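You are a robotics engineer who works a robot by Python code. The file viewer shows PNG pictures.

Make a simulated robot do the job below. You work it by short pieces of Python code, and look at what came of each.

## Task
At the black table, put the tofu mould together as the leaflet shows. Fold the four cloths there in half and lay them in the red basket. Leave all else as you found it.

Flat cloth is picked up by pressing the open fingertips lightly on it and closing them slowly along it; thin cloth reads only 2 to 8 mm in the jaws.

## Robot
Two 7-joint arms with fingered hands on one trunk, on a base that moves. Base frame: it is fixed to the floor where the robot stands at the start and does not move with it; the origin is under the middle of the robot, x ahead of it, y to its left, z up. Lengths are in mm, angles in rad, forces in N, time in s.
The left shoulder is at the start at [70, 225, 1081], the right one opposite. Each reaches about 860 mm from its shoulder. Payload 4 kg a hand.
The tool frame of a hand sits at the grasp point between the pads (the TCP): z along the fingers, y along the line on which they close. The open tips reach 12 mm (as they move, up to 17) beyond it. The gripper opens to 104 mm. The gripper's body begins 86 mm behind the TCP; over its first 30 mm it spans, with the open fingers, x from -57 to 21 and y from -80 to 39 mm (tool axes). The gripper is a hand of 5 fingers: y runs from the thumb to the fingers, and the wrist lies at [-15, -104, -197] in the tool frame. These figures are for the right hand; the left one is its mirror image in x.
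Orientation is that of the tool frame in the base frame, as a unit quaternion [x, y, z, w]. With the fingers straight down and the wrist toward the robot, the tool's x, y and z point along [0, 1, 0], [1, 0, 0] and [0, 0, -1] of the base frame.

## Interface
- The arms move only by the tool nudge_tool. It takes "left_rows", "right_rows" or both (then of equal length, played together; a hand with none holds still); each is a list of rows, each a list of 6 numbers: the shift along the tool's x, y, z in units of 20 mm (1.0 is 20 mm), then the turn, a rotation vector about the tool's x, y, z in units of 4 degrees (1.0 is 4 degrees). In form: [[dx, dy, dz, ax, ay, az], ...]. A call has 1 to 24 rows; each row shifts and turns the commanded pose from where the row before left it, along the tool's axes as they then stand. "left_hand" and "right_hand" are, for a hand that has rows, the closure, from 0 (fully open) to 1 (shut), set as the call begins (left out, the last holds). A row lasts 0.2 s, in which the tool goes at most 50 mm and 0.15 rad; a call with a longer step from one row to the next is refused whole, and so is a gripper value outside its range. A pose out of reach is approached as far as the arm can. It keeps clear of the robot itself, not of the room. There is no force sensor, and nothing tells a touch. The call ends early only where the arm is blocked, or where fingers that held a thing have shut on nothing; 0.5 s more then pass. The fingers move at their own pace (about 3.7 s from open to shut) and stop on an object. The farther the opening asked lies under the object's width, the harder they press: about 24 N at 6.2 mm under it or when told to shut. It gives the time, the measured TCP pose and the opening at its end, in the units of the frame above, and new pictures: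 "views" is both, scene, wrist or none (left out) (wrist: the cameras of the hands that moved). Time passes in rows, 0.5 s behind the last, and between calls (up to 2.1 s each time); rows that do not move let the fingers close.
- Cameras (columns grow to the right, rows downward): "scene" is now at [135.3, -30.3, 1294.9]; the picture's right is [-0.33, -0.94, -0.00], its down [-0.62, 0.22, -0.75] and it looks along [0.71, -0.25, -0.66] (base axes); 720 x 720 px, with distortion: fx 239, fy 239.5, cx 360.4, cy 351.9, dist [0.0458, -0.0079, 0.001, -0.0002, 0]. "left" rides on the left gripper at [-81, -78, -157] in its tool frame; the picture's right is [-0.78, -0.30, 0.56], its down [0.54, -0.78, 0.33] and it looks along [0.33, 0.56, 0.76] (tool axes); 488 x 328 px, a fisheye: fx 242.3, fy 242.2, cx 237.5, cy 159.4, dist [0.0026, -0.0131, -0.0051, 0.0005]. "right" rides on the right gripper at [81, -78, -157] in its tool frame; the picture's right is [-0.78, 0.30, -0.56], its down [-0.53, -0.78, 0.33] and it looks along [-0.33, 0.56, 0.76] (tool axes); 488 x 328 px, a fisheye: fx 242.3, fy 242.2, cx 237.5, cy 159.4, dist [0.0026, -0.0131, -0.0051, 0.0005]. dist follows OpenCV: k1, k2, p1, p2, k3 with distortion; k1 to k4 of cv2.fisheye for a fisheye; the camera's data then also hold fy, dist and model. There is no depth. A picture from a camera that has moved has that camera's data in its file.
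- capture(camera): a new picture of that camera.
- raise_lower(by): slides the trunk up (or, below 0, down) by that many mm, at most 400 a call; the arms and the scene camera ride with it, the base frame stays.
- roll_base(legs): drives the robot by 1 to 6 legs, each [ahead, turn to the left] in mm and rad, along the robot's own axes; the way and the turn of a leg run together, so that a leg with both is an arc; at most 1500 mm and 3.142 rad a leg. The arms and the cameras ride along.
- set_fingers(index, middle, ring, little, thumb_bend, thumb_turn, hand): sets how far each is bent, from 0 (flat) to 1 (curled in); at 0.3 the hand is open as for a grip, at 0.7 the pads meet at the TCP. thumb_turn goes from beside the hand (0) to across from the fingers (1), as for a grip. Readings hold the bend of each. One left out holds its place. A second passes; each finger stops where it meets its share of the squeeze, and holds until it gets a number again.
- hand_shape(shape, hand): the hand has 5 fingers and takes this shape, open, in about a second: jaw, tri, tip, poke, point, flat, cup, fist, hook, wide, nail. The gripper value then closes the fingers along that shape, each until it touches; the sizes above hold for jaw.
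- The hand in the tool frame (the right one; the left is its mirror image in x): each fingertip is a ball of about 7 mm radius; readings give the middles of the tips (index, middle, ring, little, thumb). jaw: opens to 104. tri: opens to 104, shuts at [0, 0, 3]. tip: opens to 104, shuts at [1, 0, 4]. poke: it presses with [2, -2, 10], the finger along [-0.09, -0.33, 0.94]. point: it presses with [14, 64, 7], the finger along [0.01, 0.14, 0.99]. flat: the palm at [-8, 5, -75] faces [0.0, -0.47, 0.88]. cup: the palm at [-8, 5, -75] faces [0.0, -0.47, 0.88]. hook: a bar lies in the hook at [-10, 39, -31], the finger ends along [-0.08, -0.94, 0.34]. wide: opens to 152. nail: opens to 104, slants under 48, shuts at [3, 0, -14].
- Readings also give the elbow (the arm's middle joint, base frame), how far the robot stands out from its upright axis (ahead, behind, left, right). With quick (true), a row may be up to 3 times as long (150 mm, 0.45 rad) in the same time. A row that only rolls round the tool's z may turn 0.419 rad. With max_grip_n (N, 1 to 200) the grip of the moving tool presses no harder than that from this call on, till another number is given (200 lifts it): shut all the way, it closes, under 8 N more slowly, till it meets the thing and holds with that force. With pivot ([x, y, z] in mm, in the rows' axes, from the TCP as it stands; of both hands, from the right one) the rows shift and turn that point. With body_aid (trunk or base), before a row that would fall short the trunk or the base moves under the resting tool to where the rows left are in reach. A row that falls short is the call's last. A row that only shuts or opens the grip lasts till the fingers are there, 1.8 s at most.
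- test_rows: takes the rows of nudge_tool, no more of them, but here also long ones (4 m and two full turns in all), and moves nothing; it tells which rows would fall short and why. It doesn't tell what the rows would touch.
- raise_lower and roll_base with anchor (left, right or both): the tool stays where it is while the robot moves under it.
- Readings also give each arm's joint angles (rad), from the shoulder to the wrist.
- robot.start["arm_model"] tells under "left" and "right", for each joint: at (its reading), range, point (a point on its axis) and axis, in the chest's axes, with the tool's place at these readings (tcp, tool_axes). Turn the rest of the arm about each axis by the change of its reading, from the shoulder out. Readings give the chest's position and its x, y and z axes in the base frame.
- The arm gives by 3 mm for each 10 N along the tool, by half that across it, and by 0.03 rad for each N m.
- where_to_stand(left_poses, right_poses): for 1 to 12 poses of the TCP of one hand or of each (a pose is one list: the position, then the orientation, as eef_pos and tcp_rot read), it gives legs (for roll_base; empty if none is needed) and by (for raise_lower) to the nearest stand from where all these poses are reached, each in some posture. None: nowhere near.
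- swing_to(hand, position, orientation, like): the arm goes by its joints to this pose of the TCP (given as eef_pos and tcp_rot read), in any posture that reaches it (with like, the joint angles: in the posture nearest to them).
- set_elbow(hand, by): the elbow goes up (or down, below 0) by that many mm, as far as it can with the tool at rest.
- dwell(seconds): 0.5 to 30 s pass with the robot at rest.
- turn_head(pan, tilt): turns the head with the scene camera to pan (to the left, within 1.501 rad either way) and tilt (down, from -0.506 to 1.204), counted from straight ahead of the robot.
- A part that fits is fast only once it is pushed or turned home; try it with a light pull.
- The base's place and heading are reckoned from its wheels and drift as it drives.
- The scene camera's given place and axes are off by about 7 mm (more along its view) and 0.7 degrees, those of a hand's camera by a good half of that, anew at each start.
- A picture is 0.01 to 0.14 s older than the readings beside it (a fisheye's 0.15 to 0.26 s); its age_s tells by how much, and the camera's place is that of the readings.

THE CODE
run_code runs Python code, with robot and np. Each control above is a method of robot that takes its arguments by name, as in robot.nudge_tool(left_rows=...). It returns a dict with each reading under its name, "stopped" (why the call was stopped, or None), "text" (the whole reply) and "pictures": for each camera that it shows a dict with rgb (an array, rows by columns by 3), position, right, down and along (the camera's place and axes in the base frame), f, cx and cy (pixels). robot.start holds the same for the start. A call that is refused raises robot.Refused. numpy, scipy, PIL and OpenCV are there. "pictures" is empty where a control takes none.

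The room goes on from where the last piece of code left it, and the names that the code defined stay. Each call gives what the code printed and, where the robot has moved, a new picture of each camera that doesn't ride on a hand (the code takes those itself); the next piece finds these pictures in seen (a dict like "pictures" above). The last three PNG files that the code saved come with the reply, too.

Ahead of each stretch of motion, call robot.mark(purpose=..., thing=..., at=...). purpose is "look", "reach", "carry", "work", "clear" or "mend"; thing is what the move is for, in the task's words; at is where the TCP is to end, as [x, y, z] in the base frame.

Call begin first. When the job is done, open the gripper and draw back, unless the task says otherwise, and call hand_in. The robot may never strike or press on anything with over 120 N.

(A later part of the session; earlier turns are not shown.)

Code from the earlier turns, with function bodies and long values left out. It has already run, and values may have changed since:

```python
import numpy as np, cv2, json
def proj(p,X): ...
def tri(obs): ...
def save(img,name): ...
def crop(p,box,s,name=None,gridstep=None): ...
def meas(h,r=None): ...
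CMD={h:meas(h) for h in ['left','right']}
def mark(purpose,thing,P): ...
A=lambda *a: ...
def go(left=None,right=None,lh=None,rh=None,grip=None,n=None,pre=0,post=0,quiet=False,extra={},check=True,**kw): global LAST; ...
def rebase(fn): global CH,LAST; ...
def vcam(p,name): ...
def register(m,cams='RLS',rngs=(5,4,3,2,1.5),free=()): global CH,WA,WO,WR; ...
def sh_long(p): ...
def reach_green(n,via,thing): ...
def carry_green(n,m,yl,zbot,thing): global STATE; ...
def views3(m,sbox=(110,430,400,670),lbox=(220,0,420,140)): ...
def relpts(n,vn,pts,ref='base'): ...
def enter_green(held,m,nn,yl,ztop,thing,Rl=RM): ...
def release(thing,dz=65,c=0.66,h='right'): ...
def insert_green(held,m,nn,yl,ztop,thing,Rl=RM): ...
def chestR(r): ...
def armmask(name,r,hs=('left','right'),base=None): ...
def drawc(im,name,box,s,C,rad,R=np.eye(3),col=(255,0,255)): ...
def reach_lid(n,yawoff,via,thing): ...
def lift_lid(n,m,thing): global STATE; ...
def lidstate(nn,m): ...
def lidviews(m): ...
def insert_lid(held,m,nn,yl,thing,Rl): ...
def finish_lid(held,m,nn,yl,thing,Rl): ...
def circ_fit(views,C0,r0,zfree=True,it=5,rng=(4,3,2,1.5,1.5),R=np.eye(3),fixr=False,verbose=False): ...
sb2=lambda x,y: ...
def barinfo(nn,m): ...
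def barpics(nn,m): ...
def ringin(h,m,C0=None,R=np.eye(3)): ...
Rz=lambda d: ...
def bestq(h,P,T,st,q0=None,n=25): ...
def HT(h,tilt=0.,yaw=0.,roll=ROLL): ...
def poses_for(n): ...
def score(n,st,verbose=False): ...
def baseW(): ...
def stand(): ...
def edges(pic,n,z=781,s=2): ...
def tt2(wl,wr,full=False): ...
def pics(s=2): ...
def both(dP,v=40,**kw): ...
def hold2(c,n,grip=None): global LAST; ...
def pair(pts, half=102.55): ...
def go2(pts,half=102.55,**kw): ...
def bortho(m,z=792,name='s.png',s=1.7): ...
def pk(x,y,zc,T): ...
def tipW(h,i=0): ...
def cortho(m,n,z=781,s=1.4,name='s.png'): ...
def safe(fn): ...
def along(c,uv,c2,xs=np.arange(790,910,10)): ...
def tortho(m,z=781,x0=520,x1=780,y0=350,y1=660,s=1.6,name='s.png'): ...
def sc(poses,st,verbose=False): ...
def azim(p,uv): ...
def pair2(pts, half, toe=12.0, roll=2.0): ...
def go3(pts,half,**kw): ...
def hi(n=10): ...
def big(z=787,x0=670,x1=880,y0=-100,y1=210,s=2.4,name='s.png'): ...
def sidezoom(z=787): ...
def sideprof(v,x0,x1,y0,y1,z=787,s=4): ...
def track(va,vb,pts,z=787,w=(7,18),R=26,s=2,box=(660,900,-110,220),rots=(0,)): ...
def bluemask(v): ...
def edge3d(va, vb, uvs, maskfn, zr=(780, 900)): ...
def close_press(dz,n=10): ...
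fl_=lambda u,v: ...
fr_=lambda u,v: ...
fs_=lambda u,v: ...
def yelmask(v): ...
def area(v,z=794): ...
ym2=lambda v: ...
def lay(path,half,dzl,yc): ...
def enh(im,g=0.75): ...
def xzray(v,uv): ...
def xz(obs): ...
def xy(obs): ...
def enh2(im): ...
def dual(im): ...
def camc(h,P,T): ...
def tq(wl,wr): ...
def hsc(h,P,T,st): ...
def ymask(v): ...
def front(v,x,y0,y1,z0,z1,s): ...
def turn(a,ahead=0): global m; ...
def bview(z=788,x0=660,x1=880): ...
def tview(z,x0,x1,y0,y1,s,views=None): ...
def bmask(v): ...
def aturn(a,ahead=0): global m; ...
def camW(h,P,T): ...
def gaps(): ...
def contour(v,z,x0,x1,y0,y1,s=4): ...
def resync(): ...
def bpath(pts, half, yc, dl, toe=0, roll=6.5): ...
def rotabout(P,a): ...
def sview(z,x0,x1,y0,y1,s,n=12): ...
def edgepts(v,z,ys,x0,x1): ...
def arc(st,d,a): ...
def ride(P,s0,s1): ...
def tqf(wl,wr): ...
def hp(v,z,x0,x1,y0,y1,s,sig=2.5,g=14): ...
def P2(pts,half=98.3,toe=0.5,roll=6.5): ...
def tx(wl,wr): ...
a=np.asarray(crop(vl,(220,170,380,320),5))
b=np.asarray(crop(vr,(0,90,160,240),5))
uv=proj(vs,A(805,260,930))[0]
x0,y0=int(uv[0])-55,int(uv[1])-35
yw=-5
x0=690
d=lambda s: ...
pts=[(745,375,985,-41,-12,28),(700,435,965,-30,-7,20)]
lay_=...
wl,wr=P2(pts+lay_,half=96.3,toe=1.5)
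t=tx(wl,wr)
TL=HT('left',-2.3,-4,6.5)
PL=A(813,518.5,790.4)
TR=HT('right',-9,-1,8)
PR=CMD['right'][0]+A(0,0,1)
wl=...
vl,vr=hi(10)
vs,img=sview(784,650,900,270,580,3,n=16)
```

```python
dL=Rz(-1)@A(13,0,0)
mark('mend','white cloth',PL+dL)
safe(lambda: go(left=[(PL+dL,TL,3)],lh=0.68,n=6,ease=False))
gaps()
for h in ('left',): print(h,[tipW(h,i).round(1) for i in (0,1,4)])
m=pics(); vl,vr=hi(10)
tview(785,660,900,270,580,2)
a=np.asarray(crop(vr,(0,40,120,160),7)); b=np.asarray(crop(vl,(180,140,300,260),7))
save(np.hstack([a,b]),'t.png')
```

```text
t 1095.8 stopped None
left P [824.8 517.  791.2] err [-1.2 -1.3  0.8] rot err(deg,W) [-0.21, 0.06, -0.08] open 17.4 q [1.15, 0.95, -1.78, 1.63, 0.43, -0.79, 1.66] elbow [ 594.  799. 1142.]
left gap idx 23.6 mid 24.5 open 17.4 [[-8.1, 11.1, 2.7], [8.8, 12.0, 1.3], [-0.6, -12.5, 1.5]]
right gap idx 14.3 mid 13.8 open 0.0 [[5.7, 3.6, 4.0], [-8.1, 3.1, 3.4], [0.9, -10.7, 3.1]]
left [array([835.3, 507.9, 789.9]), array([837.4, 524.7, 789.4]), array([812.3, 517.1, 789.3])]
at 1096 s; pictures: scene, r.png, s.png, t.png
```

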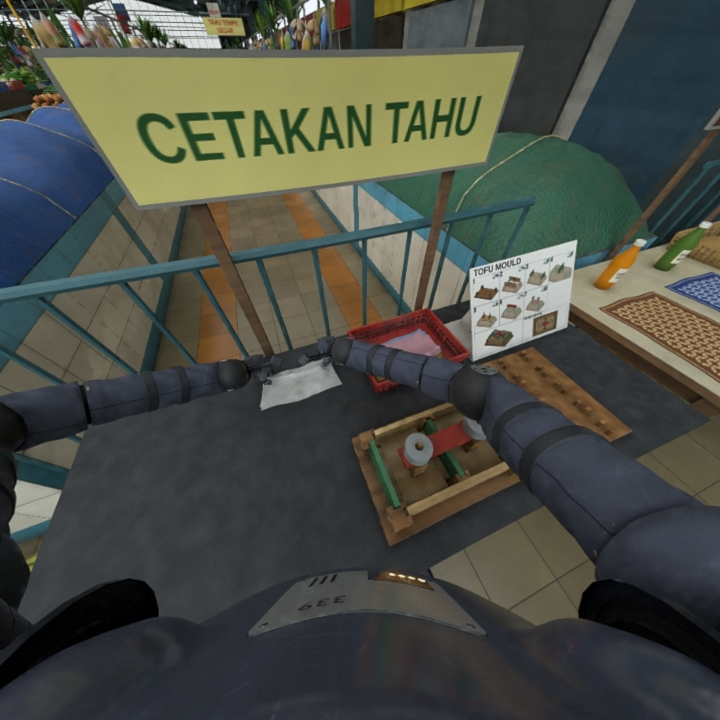

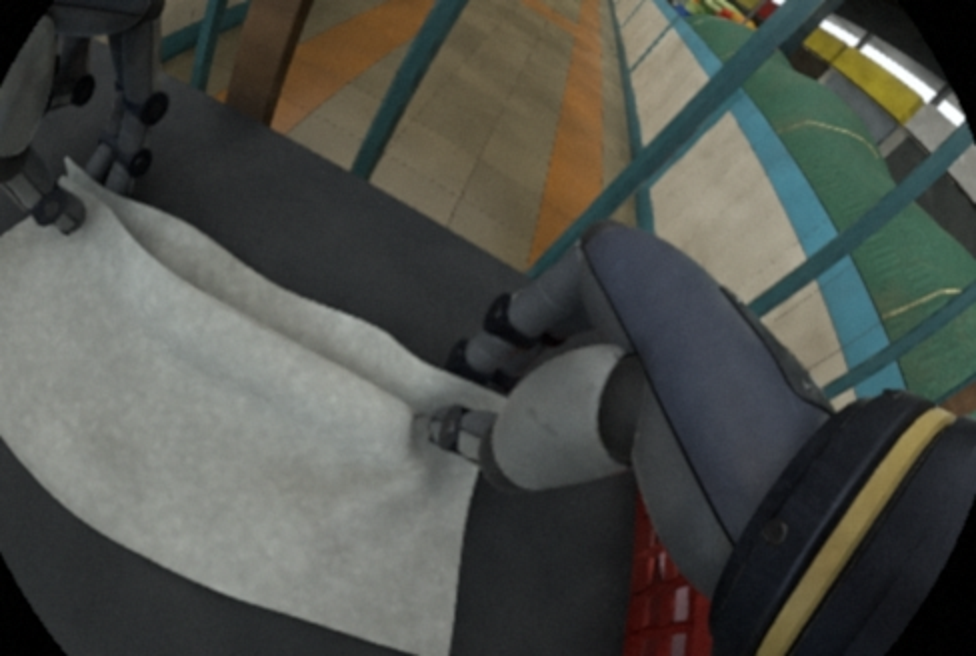

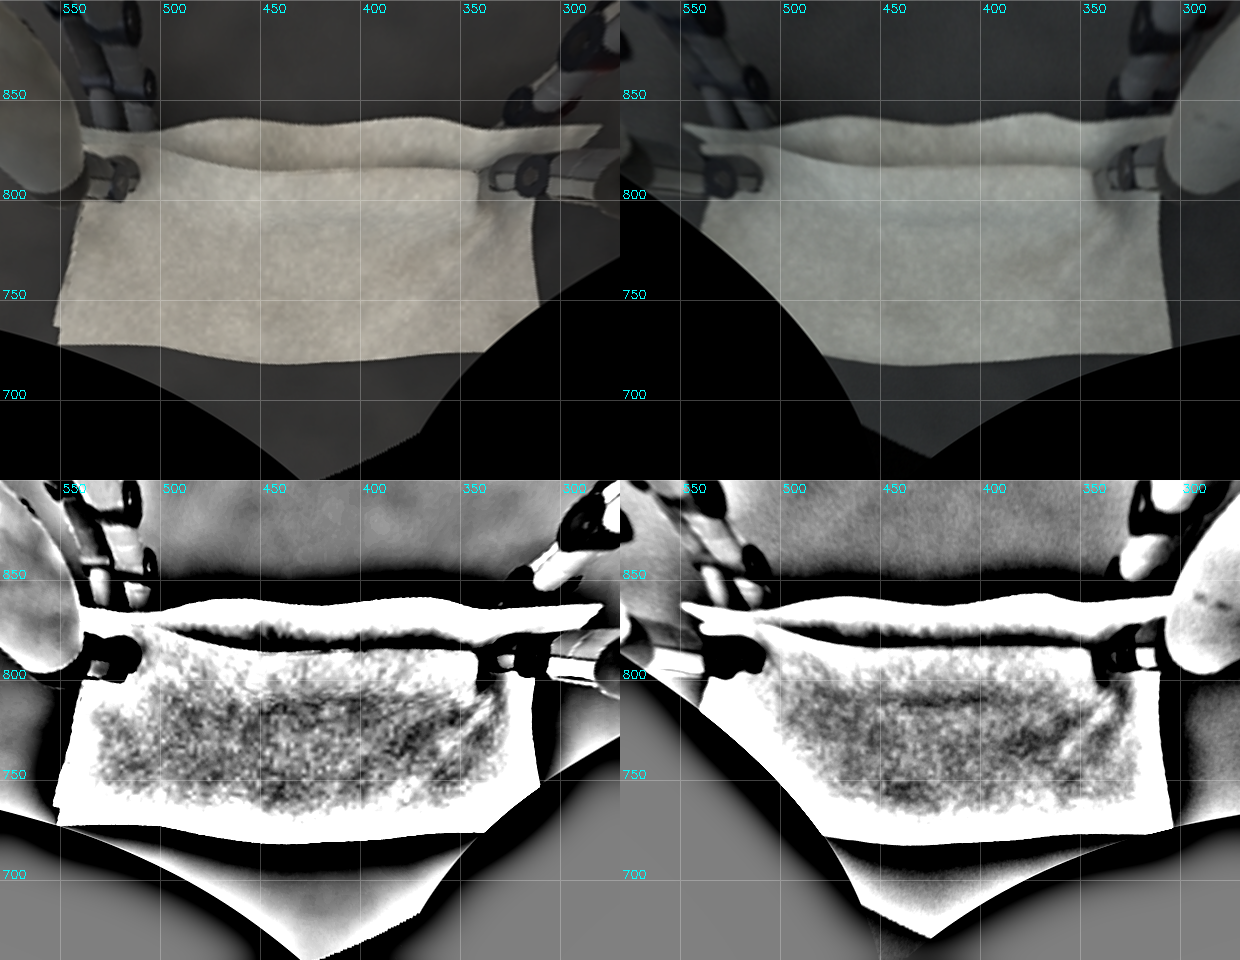

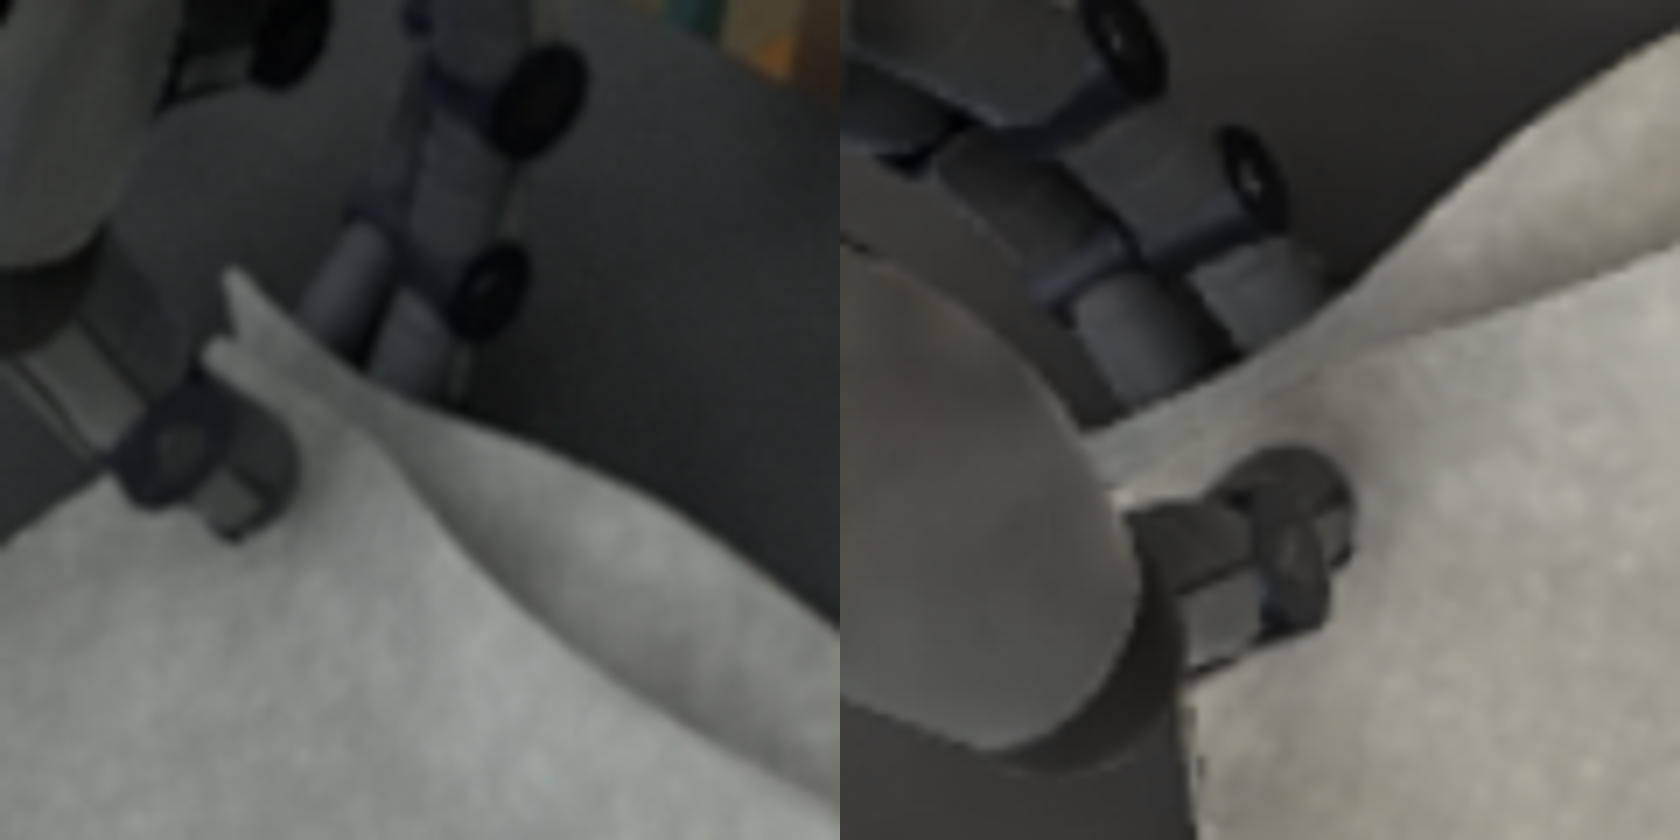

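```python
PL2=CMD['left'][0]+A(3,0,-0.3)
mark('work','white cloth',PL2)
safe(lambda: go(left=[(PL2,TL,2)],lh=1.0,n=3,post=4,ease=False))
gaps()
for h in ('left',): print(h,[tipW(h,i).round(1) for i in (0,1,4)])
m=pics(); vl,vr=hi(10)
a=np.asarray(crop(vr,(0,40,120,160),7)); b=np.asarray(crop(vl,(180,140,300,260),7))
save(np.hstack([a,b]),'t.png')
```

```text
t 1097.9 stopped None
left P [827.8 518.  792.7] err [-1.2 -0.3  2.6] rot err(deg,W) [-0.21, 0.06, -0.08] open 4.6 q [1.18, 0.94, -1.82, 1.62, 0.44, -0.77, 1.68] elbow [ 598.  797. 1147.]
left gap idx 15.3 mid 14.3 open 4.6 [[-7.8, 6.0, 4.4], [9.5, 5.0, 3.3], [-2.0, -9.3, 0.6]]
right gap idx 14.3 mid 13.8 open 0.0 [[5.7, 3.6, 4.0], [-8.1, 3.1, 3.4], [0.9, -10.7, 3.1]]
left [array([833.3, 509.3, 789.5]), array([833.6, 526.6, 788.5]), array([818.4, 516.6, 792. ])]
at 1098 s; pictures: scene, l.png, r.png, t.png
```

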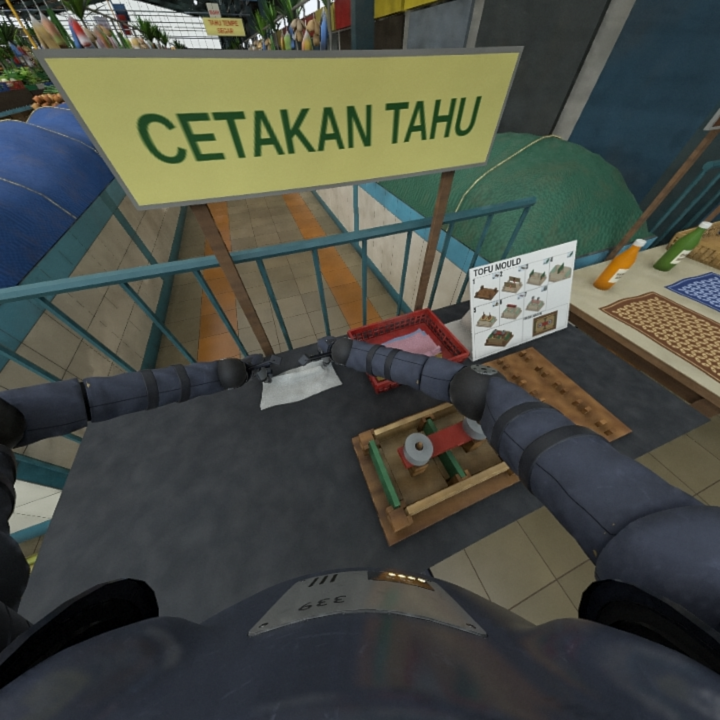

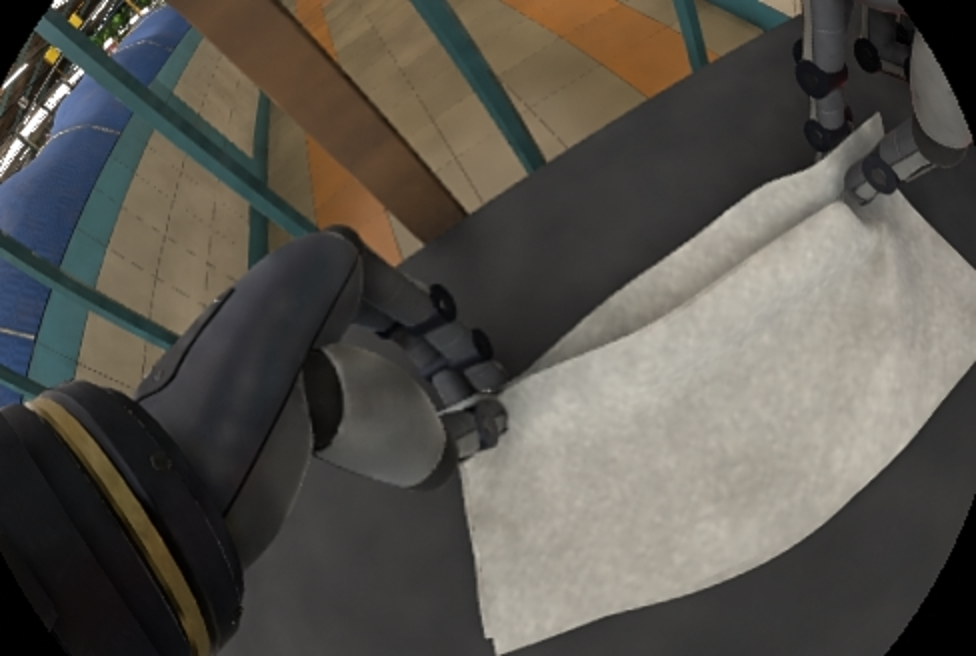

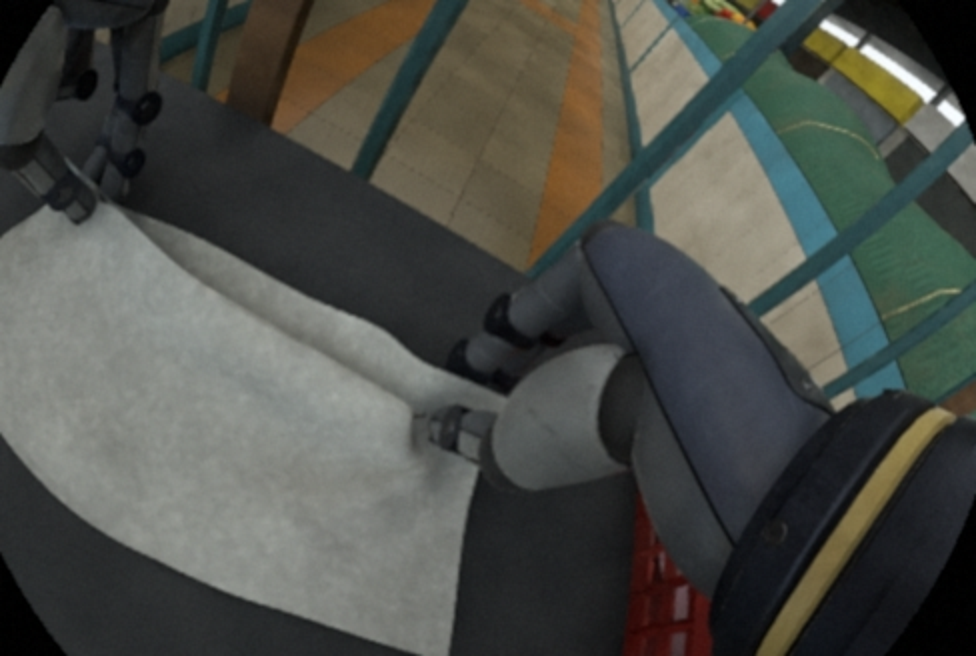

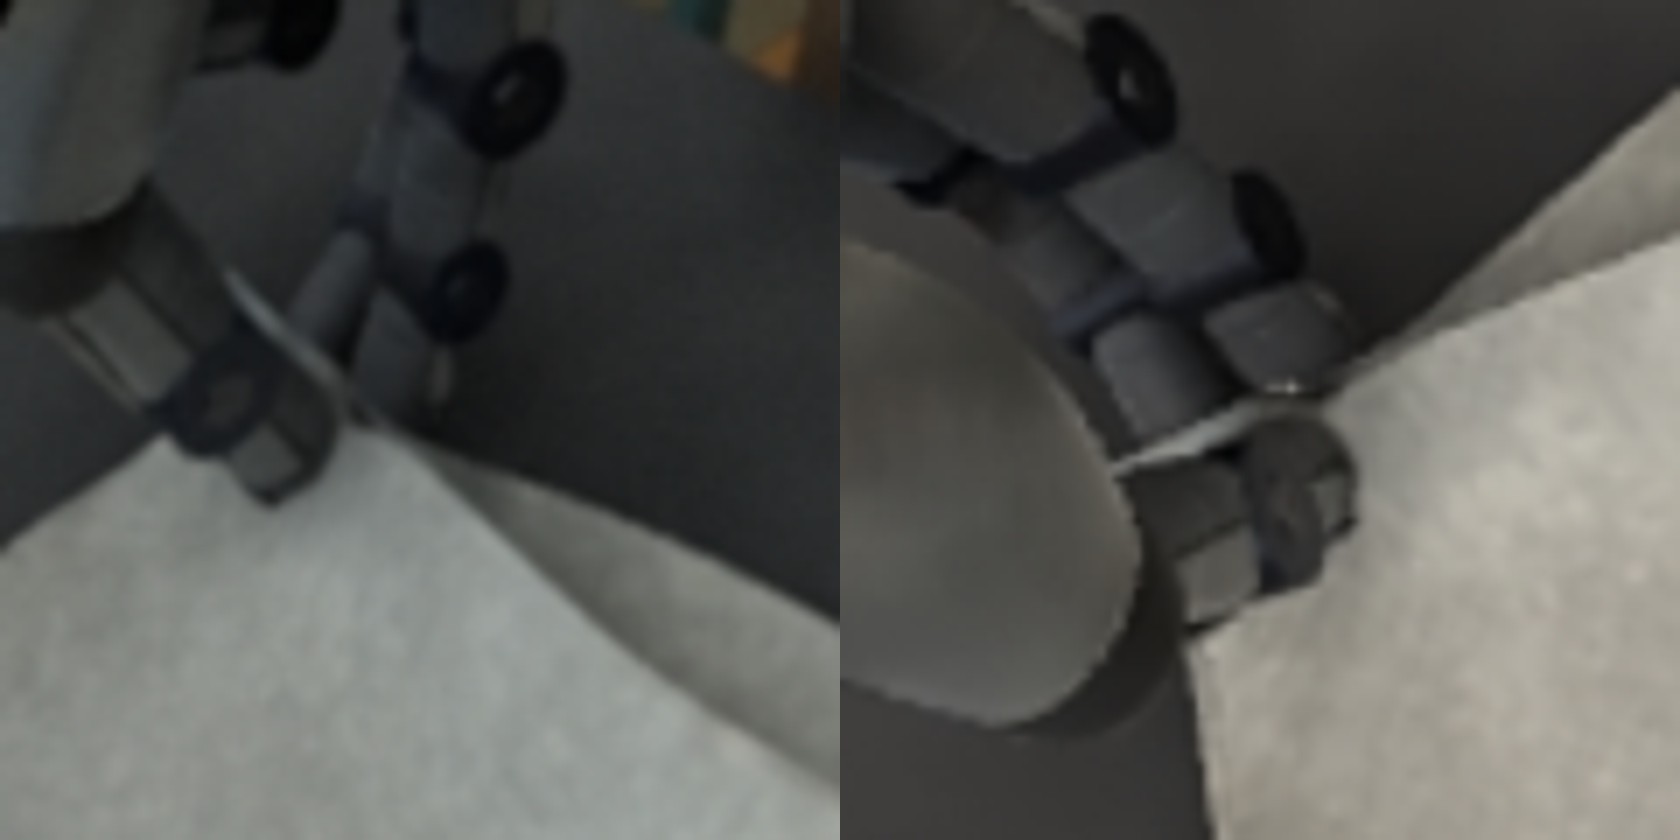

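```python
wl,wr=P2([(819,425,818,-7,-2.5,8),(800,423,865,-15,-3,15),(786,408,922,-30,-6,20),(785,350,968,-44,-12,24),(805,260,980,-47,-15,24)],half=93.5,toe=2.5,roll=7.5)
t=tx(wl,wr); print(t[:200],[round(float(np.linalg.norm(camW('left',*a[:2])-camW('right',*b[:2]))),1) for a,b in zip(wl,wr)])
if 'every' in t:
    mark('carry','white cloth',wr[-1][0])
    go(left=wl,right=wr,post=1)
    gaps()
    m=pics(); vl,vr=hi(10)
```

```text
exact N=19 every row is in reach [76.0, 77.8, 80.6, 82.5, 82.7]
t 1102.4 stopped None
left P [828.2 349.9 980.6] err [-1.  -0.4  0.6] rot err(deg,W) [-0.28, 0.23, 0.2] open 1.4 q [1.14, 0.78, -1.66, 1.88, -0.43, -1.14, 1.91] elbow [ 615.  749. 1126.]
right P [780.7 169.2 981. ] err [-0.1 -0.5  1. ] rot err(deg,W) [-0.23, 0.38, 0.13] open 0.0 q [0.94, 0.55, -1.35, 1.71, -0.44, -0.85, 1.63] elbow [ 324.  -20. 1064.]
left gap idx 12.3 mid 10.8 open 1.4 [[-9.3, 3.9, 3.9], [10.0, 2.4, 3.1], [-1.0, -8.4, 1.7]]
right gap idx 14.3 mid 13.8 open 0.0 [[5.7, 3.6, 4.0], [-8.1, 3.1, 3.4], [0.9, -10.7, 3.1]]
at 1103 s; pictures: scene, l.png, r.png
```

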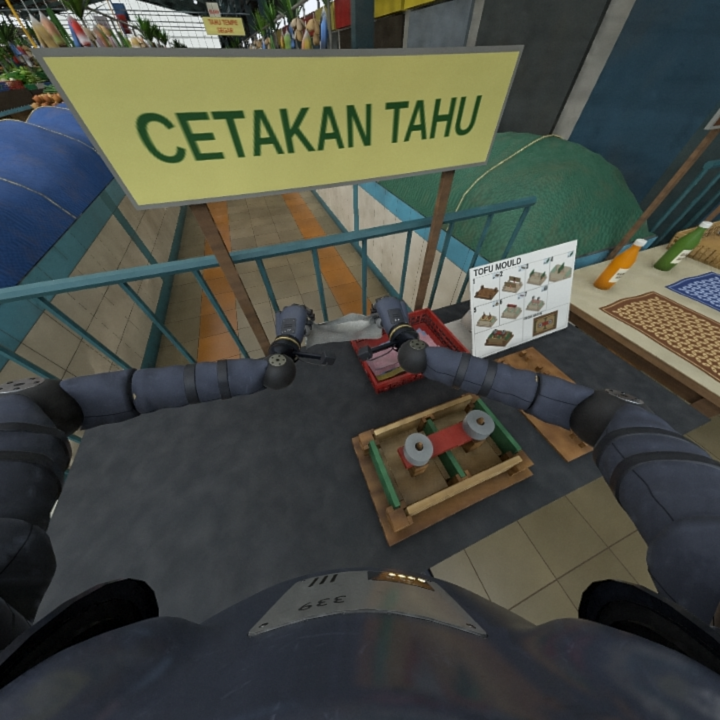

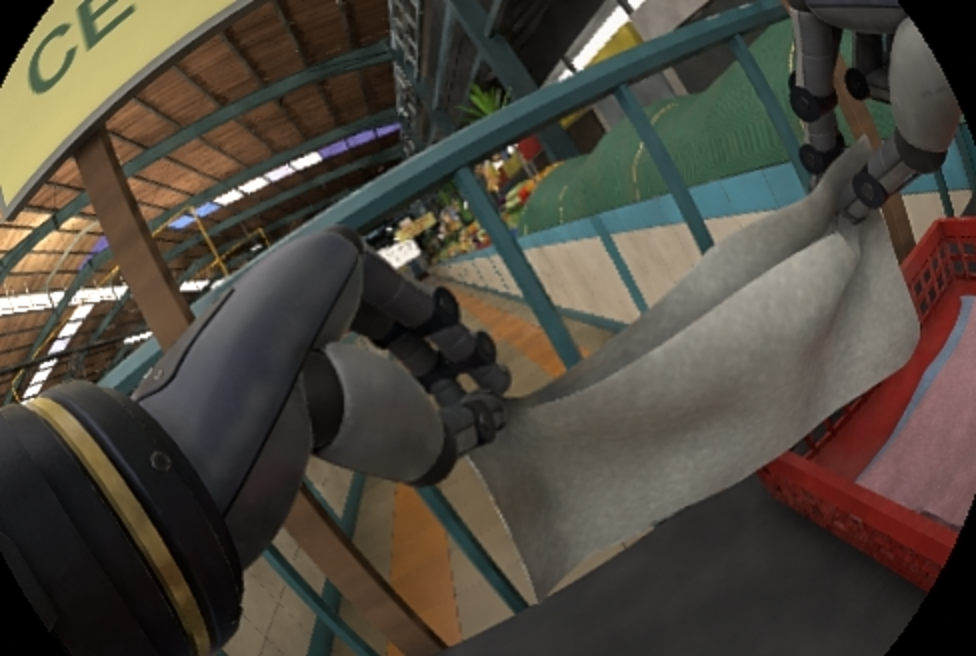

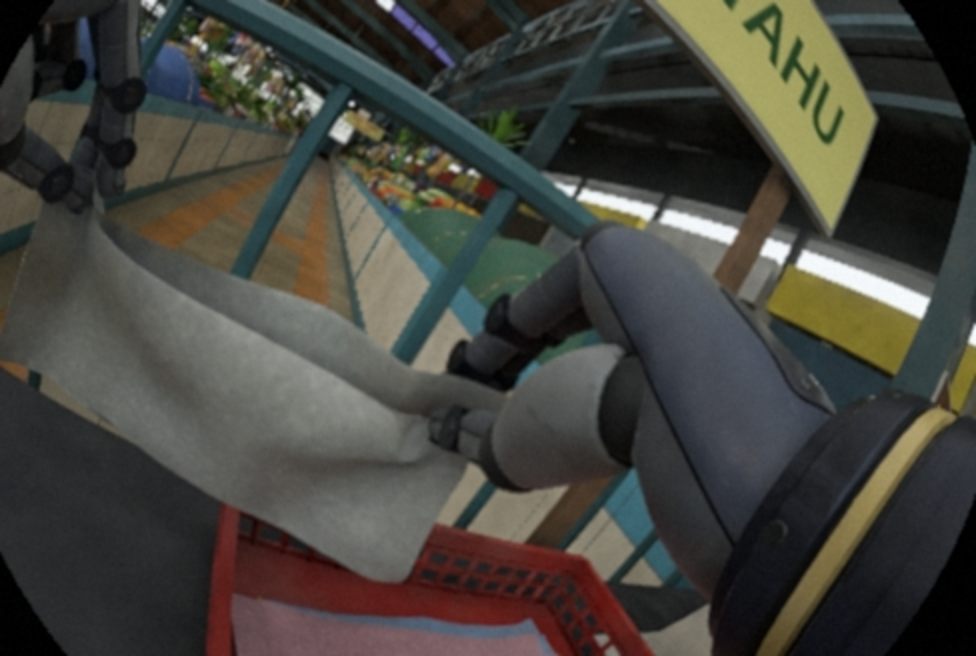

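```python
vl,vr=hi(24)
a=np.asarray(crop(vl,(370,60,488,230),6)); b=np.asarray(crop(vr,(130,170,270,310),7))
b=np.pad(b,((0,a.shape[0]-b.shape[0]),(0,0),(0,0)))
save(np.hstack([enh(a,0.6),enh(b,0.6)]),'t.png')
vs,img=sview(783,600,920,670,1000,2,n=24)
uv=proj(vs,A(805,240,930))[0]
x0,y0=int(uv[0])-55,int(uv[1])-35
save(crop(vs,(x0,y0,x0+110,y0+70),10),'u.png')
print(tri([(vl,np.array([912,352])/2),(vr,np.array([398,581])/2)]), meas('right')[0])
```

```text
(array([796.7, 128.6, 861.1]), [array([-0.6, -1. ]), array([-0.4,  1.2])]) [780.7 169.2 981. ]
at 1103 s; pictures: t.png, u.png
```

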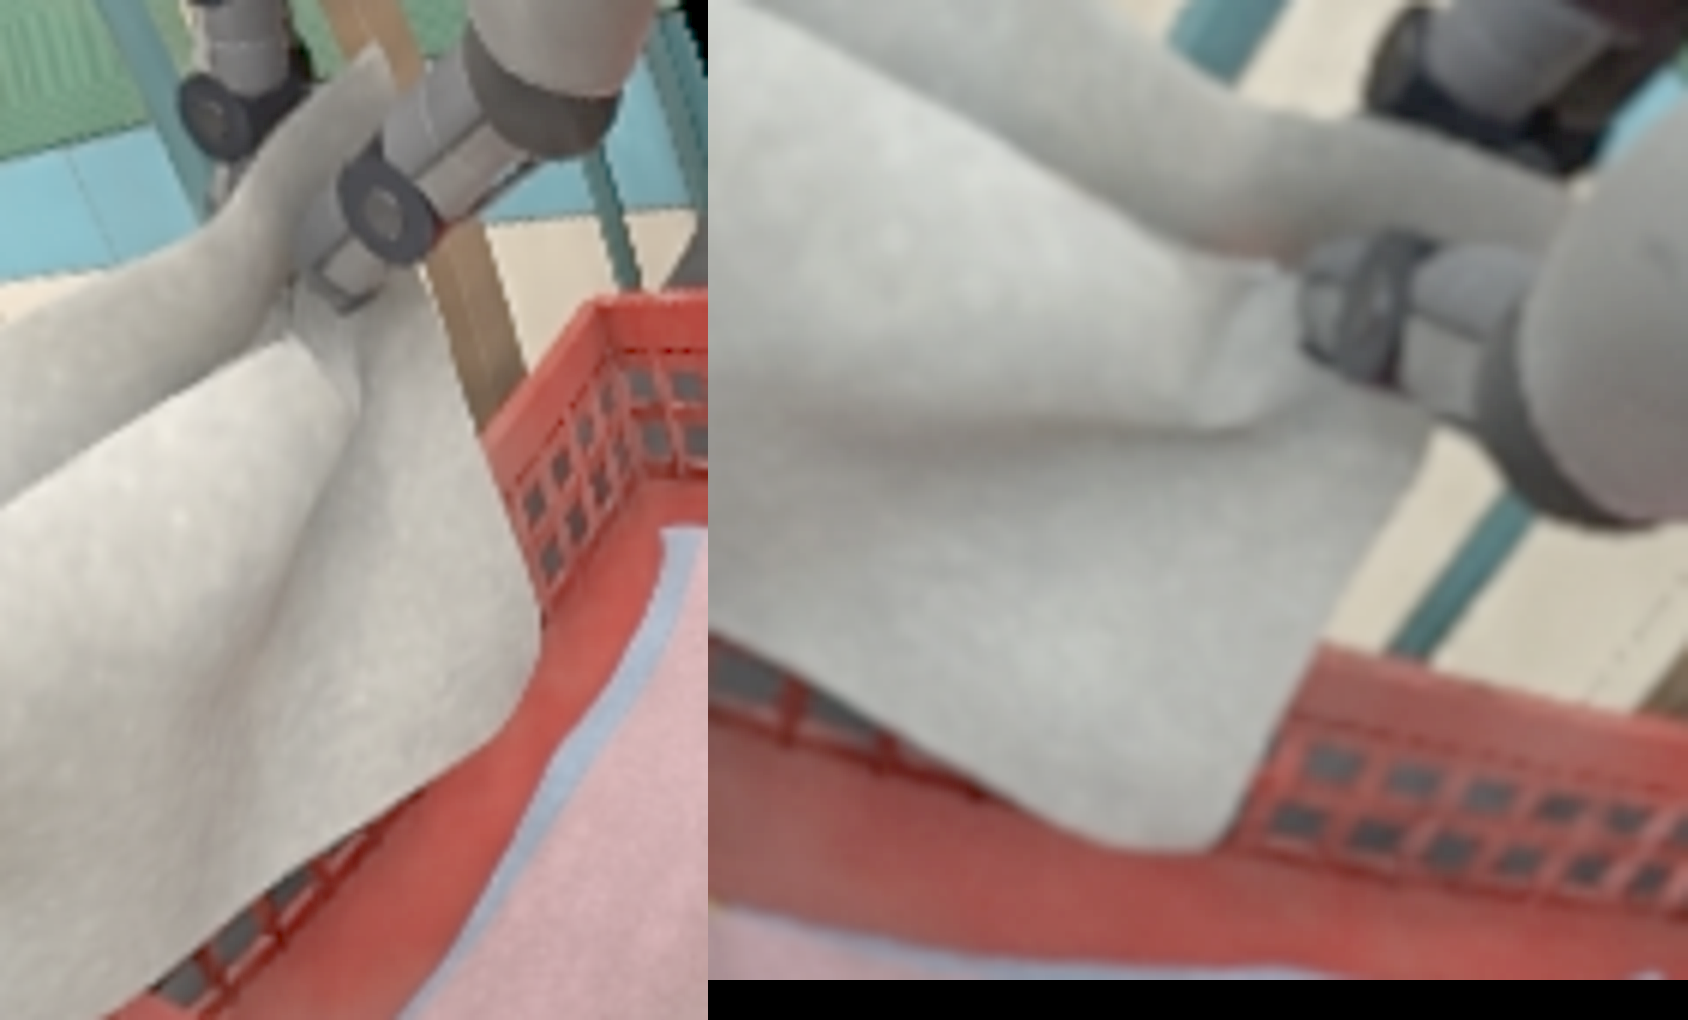

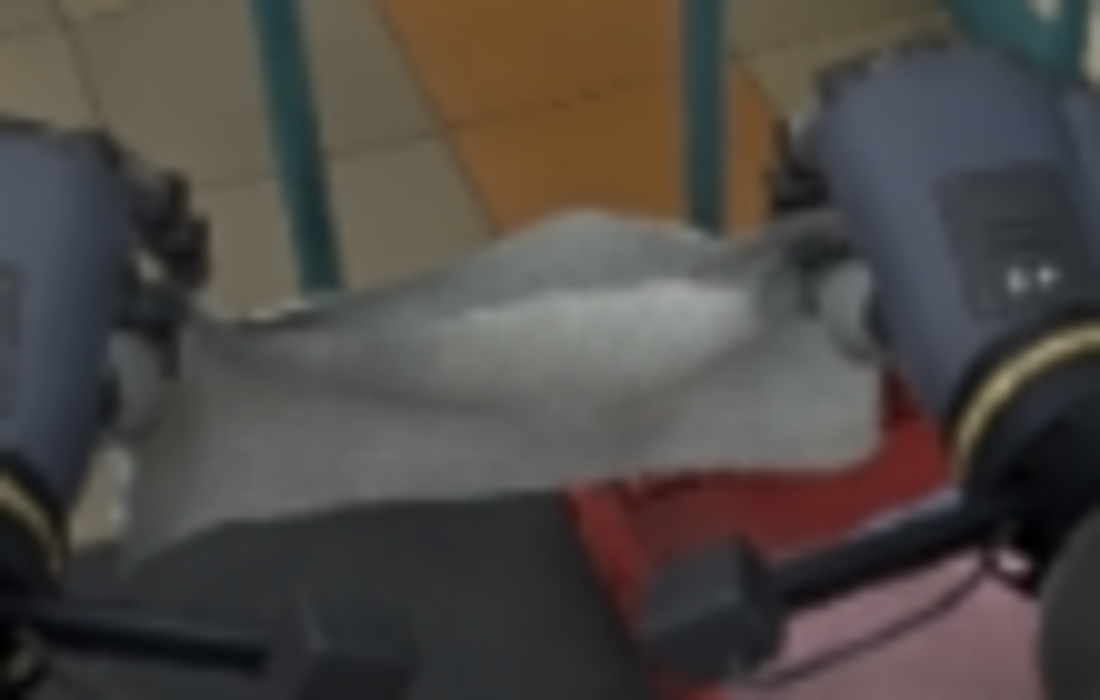

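```python
def BP(pts,dl=0,dx=0):
    a,b=bpath(pts,93.5,70,dl,toe=2.5,roll=7.5)
    return [(w[0]+A(dx,0,0),)+w[1:] for w in a],b
for xr,zz in ((897,918),(894,918),(894,922),(890,920)):
    wl,wr=P2([(852,135,982,-46,-7,26)],half=93.5,toe=2.5,roll=7.5)
    a,b=BP([(xr-8,978,-46,18,90),(xr+1,962,-46,12,90),(xr,zz,-46,13,90)],dx=16)
    wl+=a; wr+=b; t=tx(wl,wr); print(xr,zz,t[:200])
    if 'every' in t: break
if 'every' in t:
    mark('carry','white cloth',wr[-1][0])
    go(left=wl,right=wr,post=1)
    gaps()
    m=pics()
```

```text
897 918 exact N=16 right hand would fall short: row 14, 15 (row 14: joint 4 at its end (1 is at the shoulder); short by 7.0 mm and 0.0 rad; the last pose is in reach with the trunk moved by -50.0 mm; with bod
894 918 exact N=16 right hand would fall short: row 15 (row 15: joint 4 at its end (1 is at the shoulder); short by 13.0 mm and 0.0 rad; the last pose is in reach with the trunk moved by -50.0 mm; with body_a
894 922 exact N=16 right hand would fall short: row 15 (row 15: the arm is stretched; short by 7.0 mm and 0.0 rad; the last pose is in reach with the trunk moved by -50.0 mm; with body_aid the robot looks for
890 920 exact N=16 right hand would fall short: row 16 (row 16: joint 4 at its end (1 is at the shoulder); short by 7.0 mm and 0.0 rad; the last pose is in reach with the trunk moved by -50.0 mm; with body_ai
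at 1103 s; pictures: scene
```

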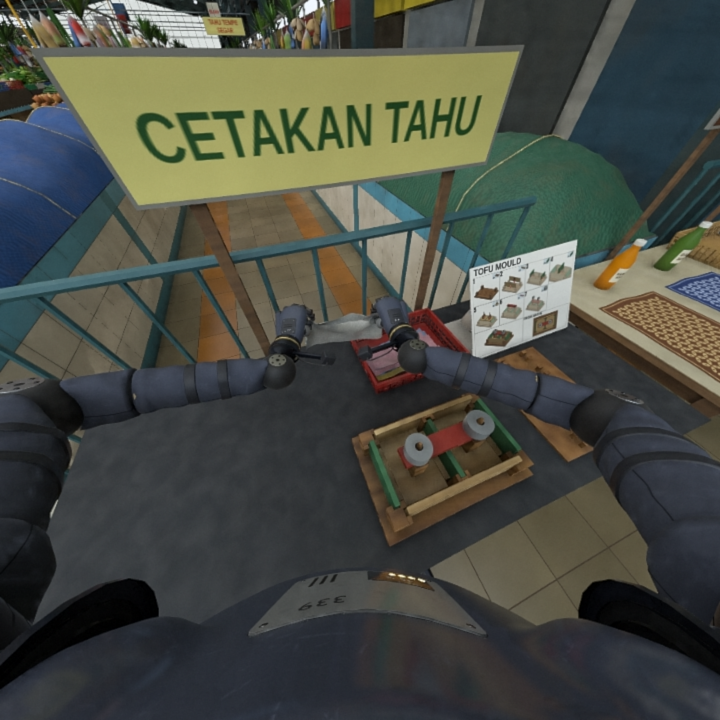

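```python
done=False
for yw,xc,zz in ((-6,907,918),(-8,909,918),(-8,906,920),(-10,910,920),(-10,907,922)):
    wl,wr=P2([(855,135,982,-46,-10,26),(xc-8,76,978,-46,yw,18),(xc+1,72,962,-45,yw,12),(xc,72,zz,-44,yw,13)],half=93.5,toe=2.0,roll=7.0)
    t=tx(wl,wr); print(yw,xc,zz,wr[-1][0].round(),wl[-1][0].round(),round(float(np.linalg.norm(camW('left',*wl[-1][:2])-camW('right',*wr[-1][:2]))),1),t[:120])
    if 'every' in t: break
if 'every' in t:
    mark('carry','white cloth',wr[-1][0])
    go(left=wl,right=wr,post=1)
    gaps()
    m=pics()
```

```text
-6 907 918 [897. -21. 918.] [917. 165. 918.] 76.5 exact N=16 every row is in reach
t 1106.8 stopped None
left P [915.7 164.9 918.4] err [-1.1 -0.1  0.4] rot err(deg,W) [-0.14, -0.19, 0.07] open 1.4 q [1.13, -0.01, -1.6, 0.77, -0.34, -0.96, 1.96] elbow [ 593.  499. 1091.]
right P [897.1 -21.8 919. ] err [-0.1 -0.8  1. ] rot err(deg,W) [-0.07, -0.0, 0.08] open 0.0 q [1.03, 0.2, -0.74, 0.39, -0.58, 0.34, 1.34] elbow [ 406.   56. 1078.]
left gap idx 11.8 mid 10.3 open 1.4 [[-9.3, 3.9, 3.9], [10.0, 2.4, 3.1], [-1.8, -7.9, 1.0]]
right gap idx 14.3 mid 13.8 open 0.0 [[5.7, 3.6, 4.0], [-8.1, 3.1, 3.4], [0.9, -10.7, 3.1]]
at 1108 s; pictures: scene, l.png, r.png
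```

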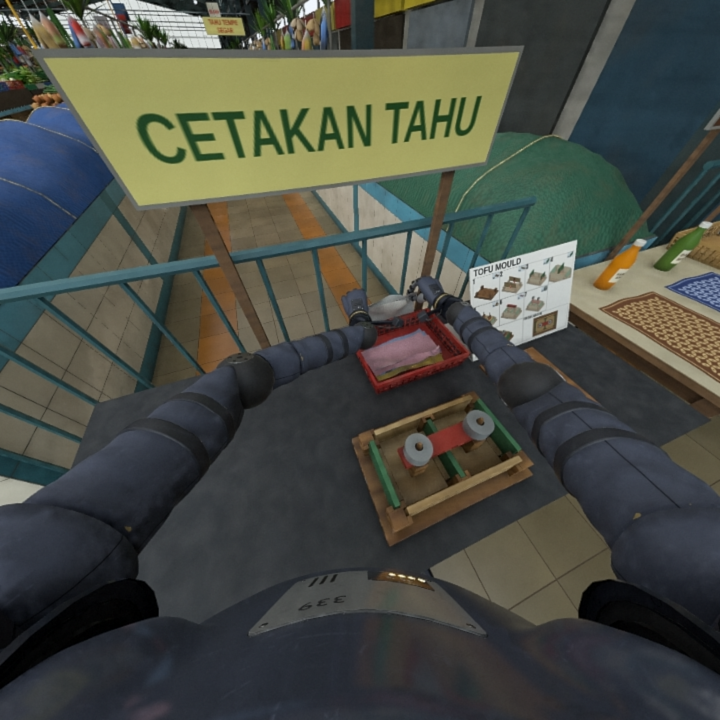

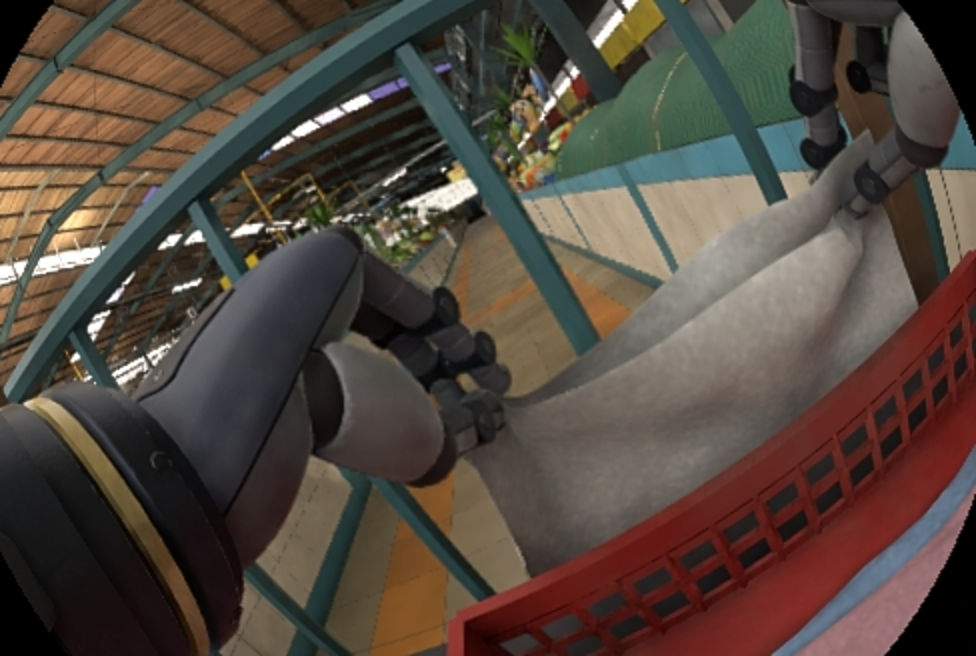

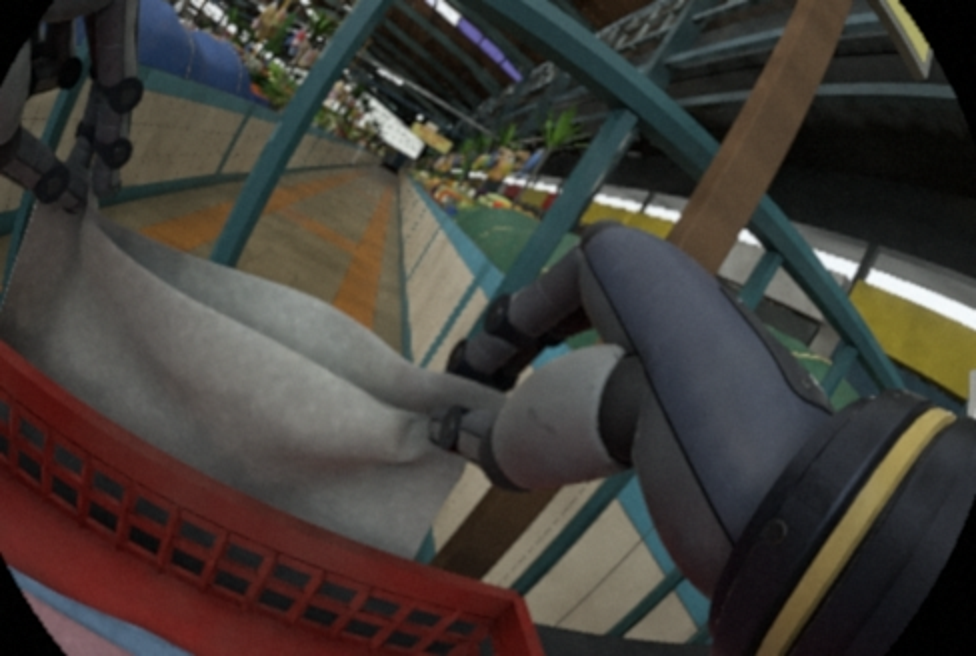

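```python
wl,wr=P2([(856,71,900,-36,-3,13),(802,70,870,-27,-1,15),(766,70,847,-18,0,14),(740,70,831,-9,0,10)],half=94.5,toe=1.5,roll=7.0)
t=tx(wl,wr); print(t[:200],round(float(np.linalg.norm(camW('left',*wl[-1][:2])-camW('right',*wr[-1][:2]))),1))
if 'every' in t:
    mark('carry','white cloth',wr[-1][0])
    go(left=wl,right=wr,post=1)
    gaps()
    m=pics(); vl,vr=hi(16)
    tview(808,660,900,-90,220,2)
```

```text
exact N=17 every row is in reach 71.9
t 1112.0 stopped None
left P [738.5 164.8 832.1] err [-1.5  0.3  1.1] rot err(deg,W) [-0.23, 0.08, 0.08] open 1.2 q [1.0, 0.02, -1.45, 1.18, 0.19, -1.35, 1.7] elbow [ 579.  514. 1056.]
right P [739.5 -24.7 831.8] err [-0.5 -0.2  0.8] rot err(deg,W) [-0.11, 0.36, 0.04] open 0.0 q [1.46, 0.6, -2.19, 1.05, -0.61, 0.18, 2.54] elbow [ 355.  -51. 1187.]
left gap idx 11.0 mid 9.5 open 1.2 [[-9.3, 3.9, 3.9], [10.0, 2.4, 3.1], [-1.8, -7.1, 0.6]]
right gap idx 14.3 mid 13.8 open 0.0 [[5.7, 3.6, 4.0], [-8.1, 3.1, 3.4], [0.9, -10.7, 3.1]]
at 1112 s; pictures: scene, l.png, r.png, s.png
```

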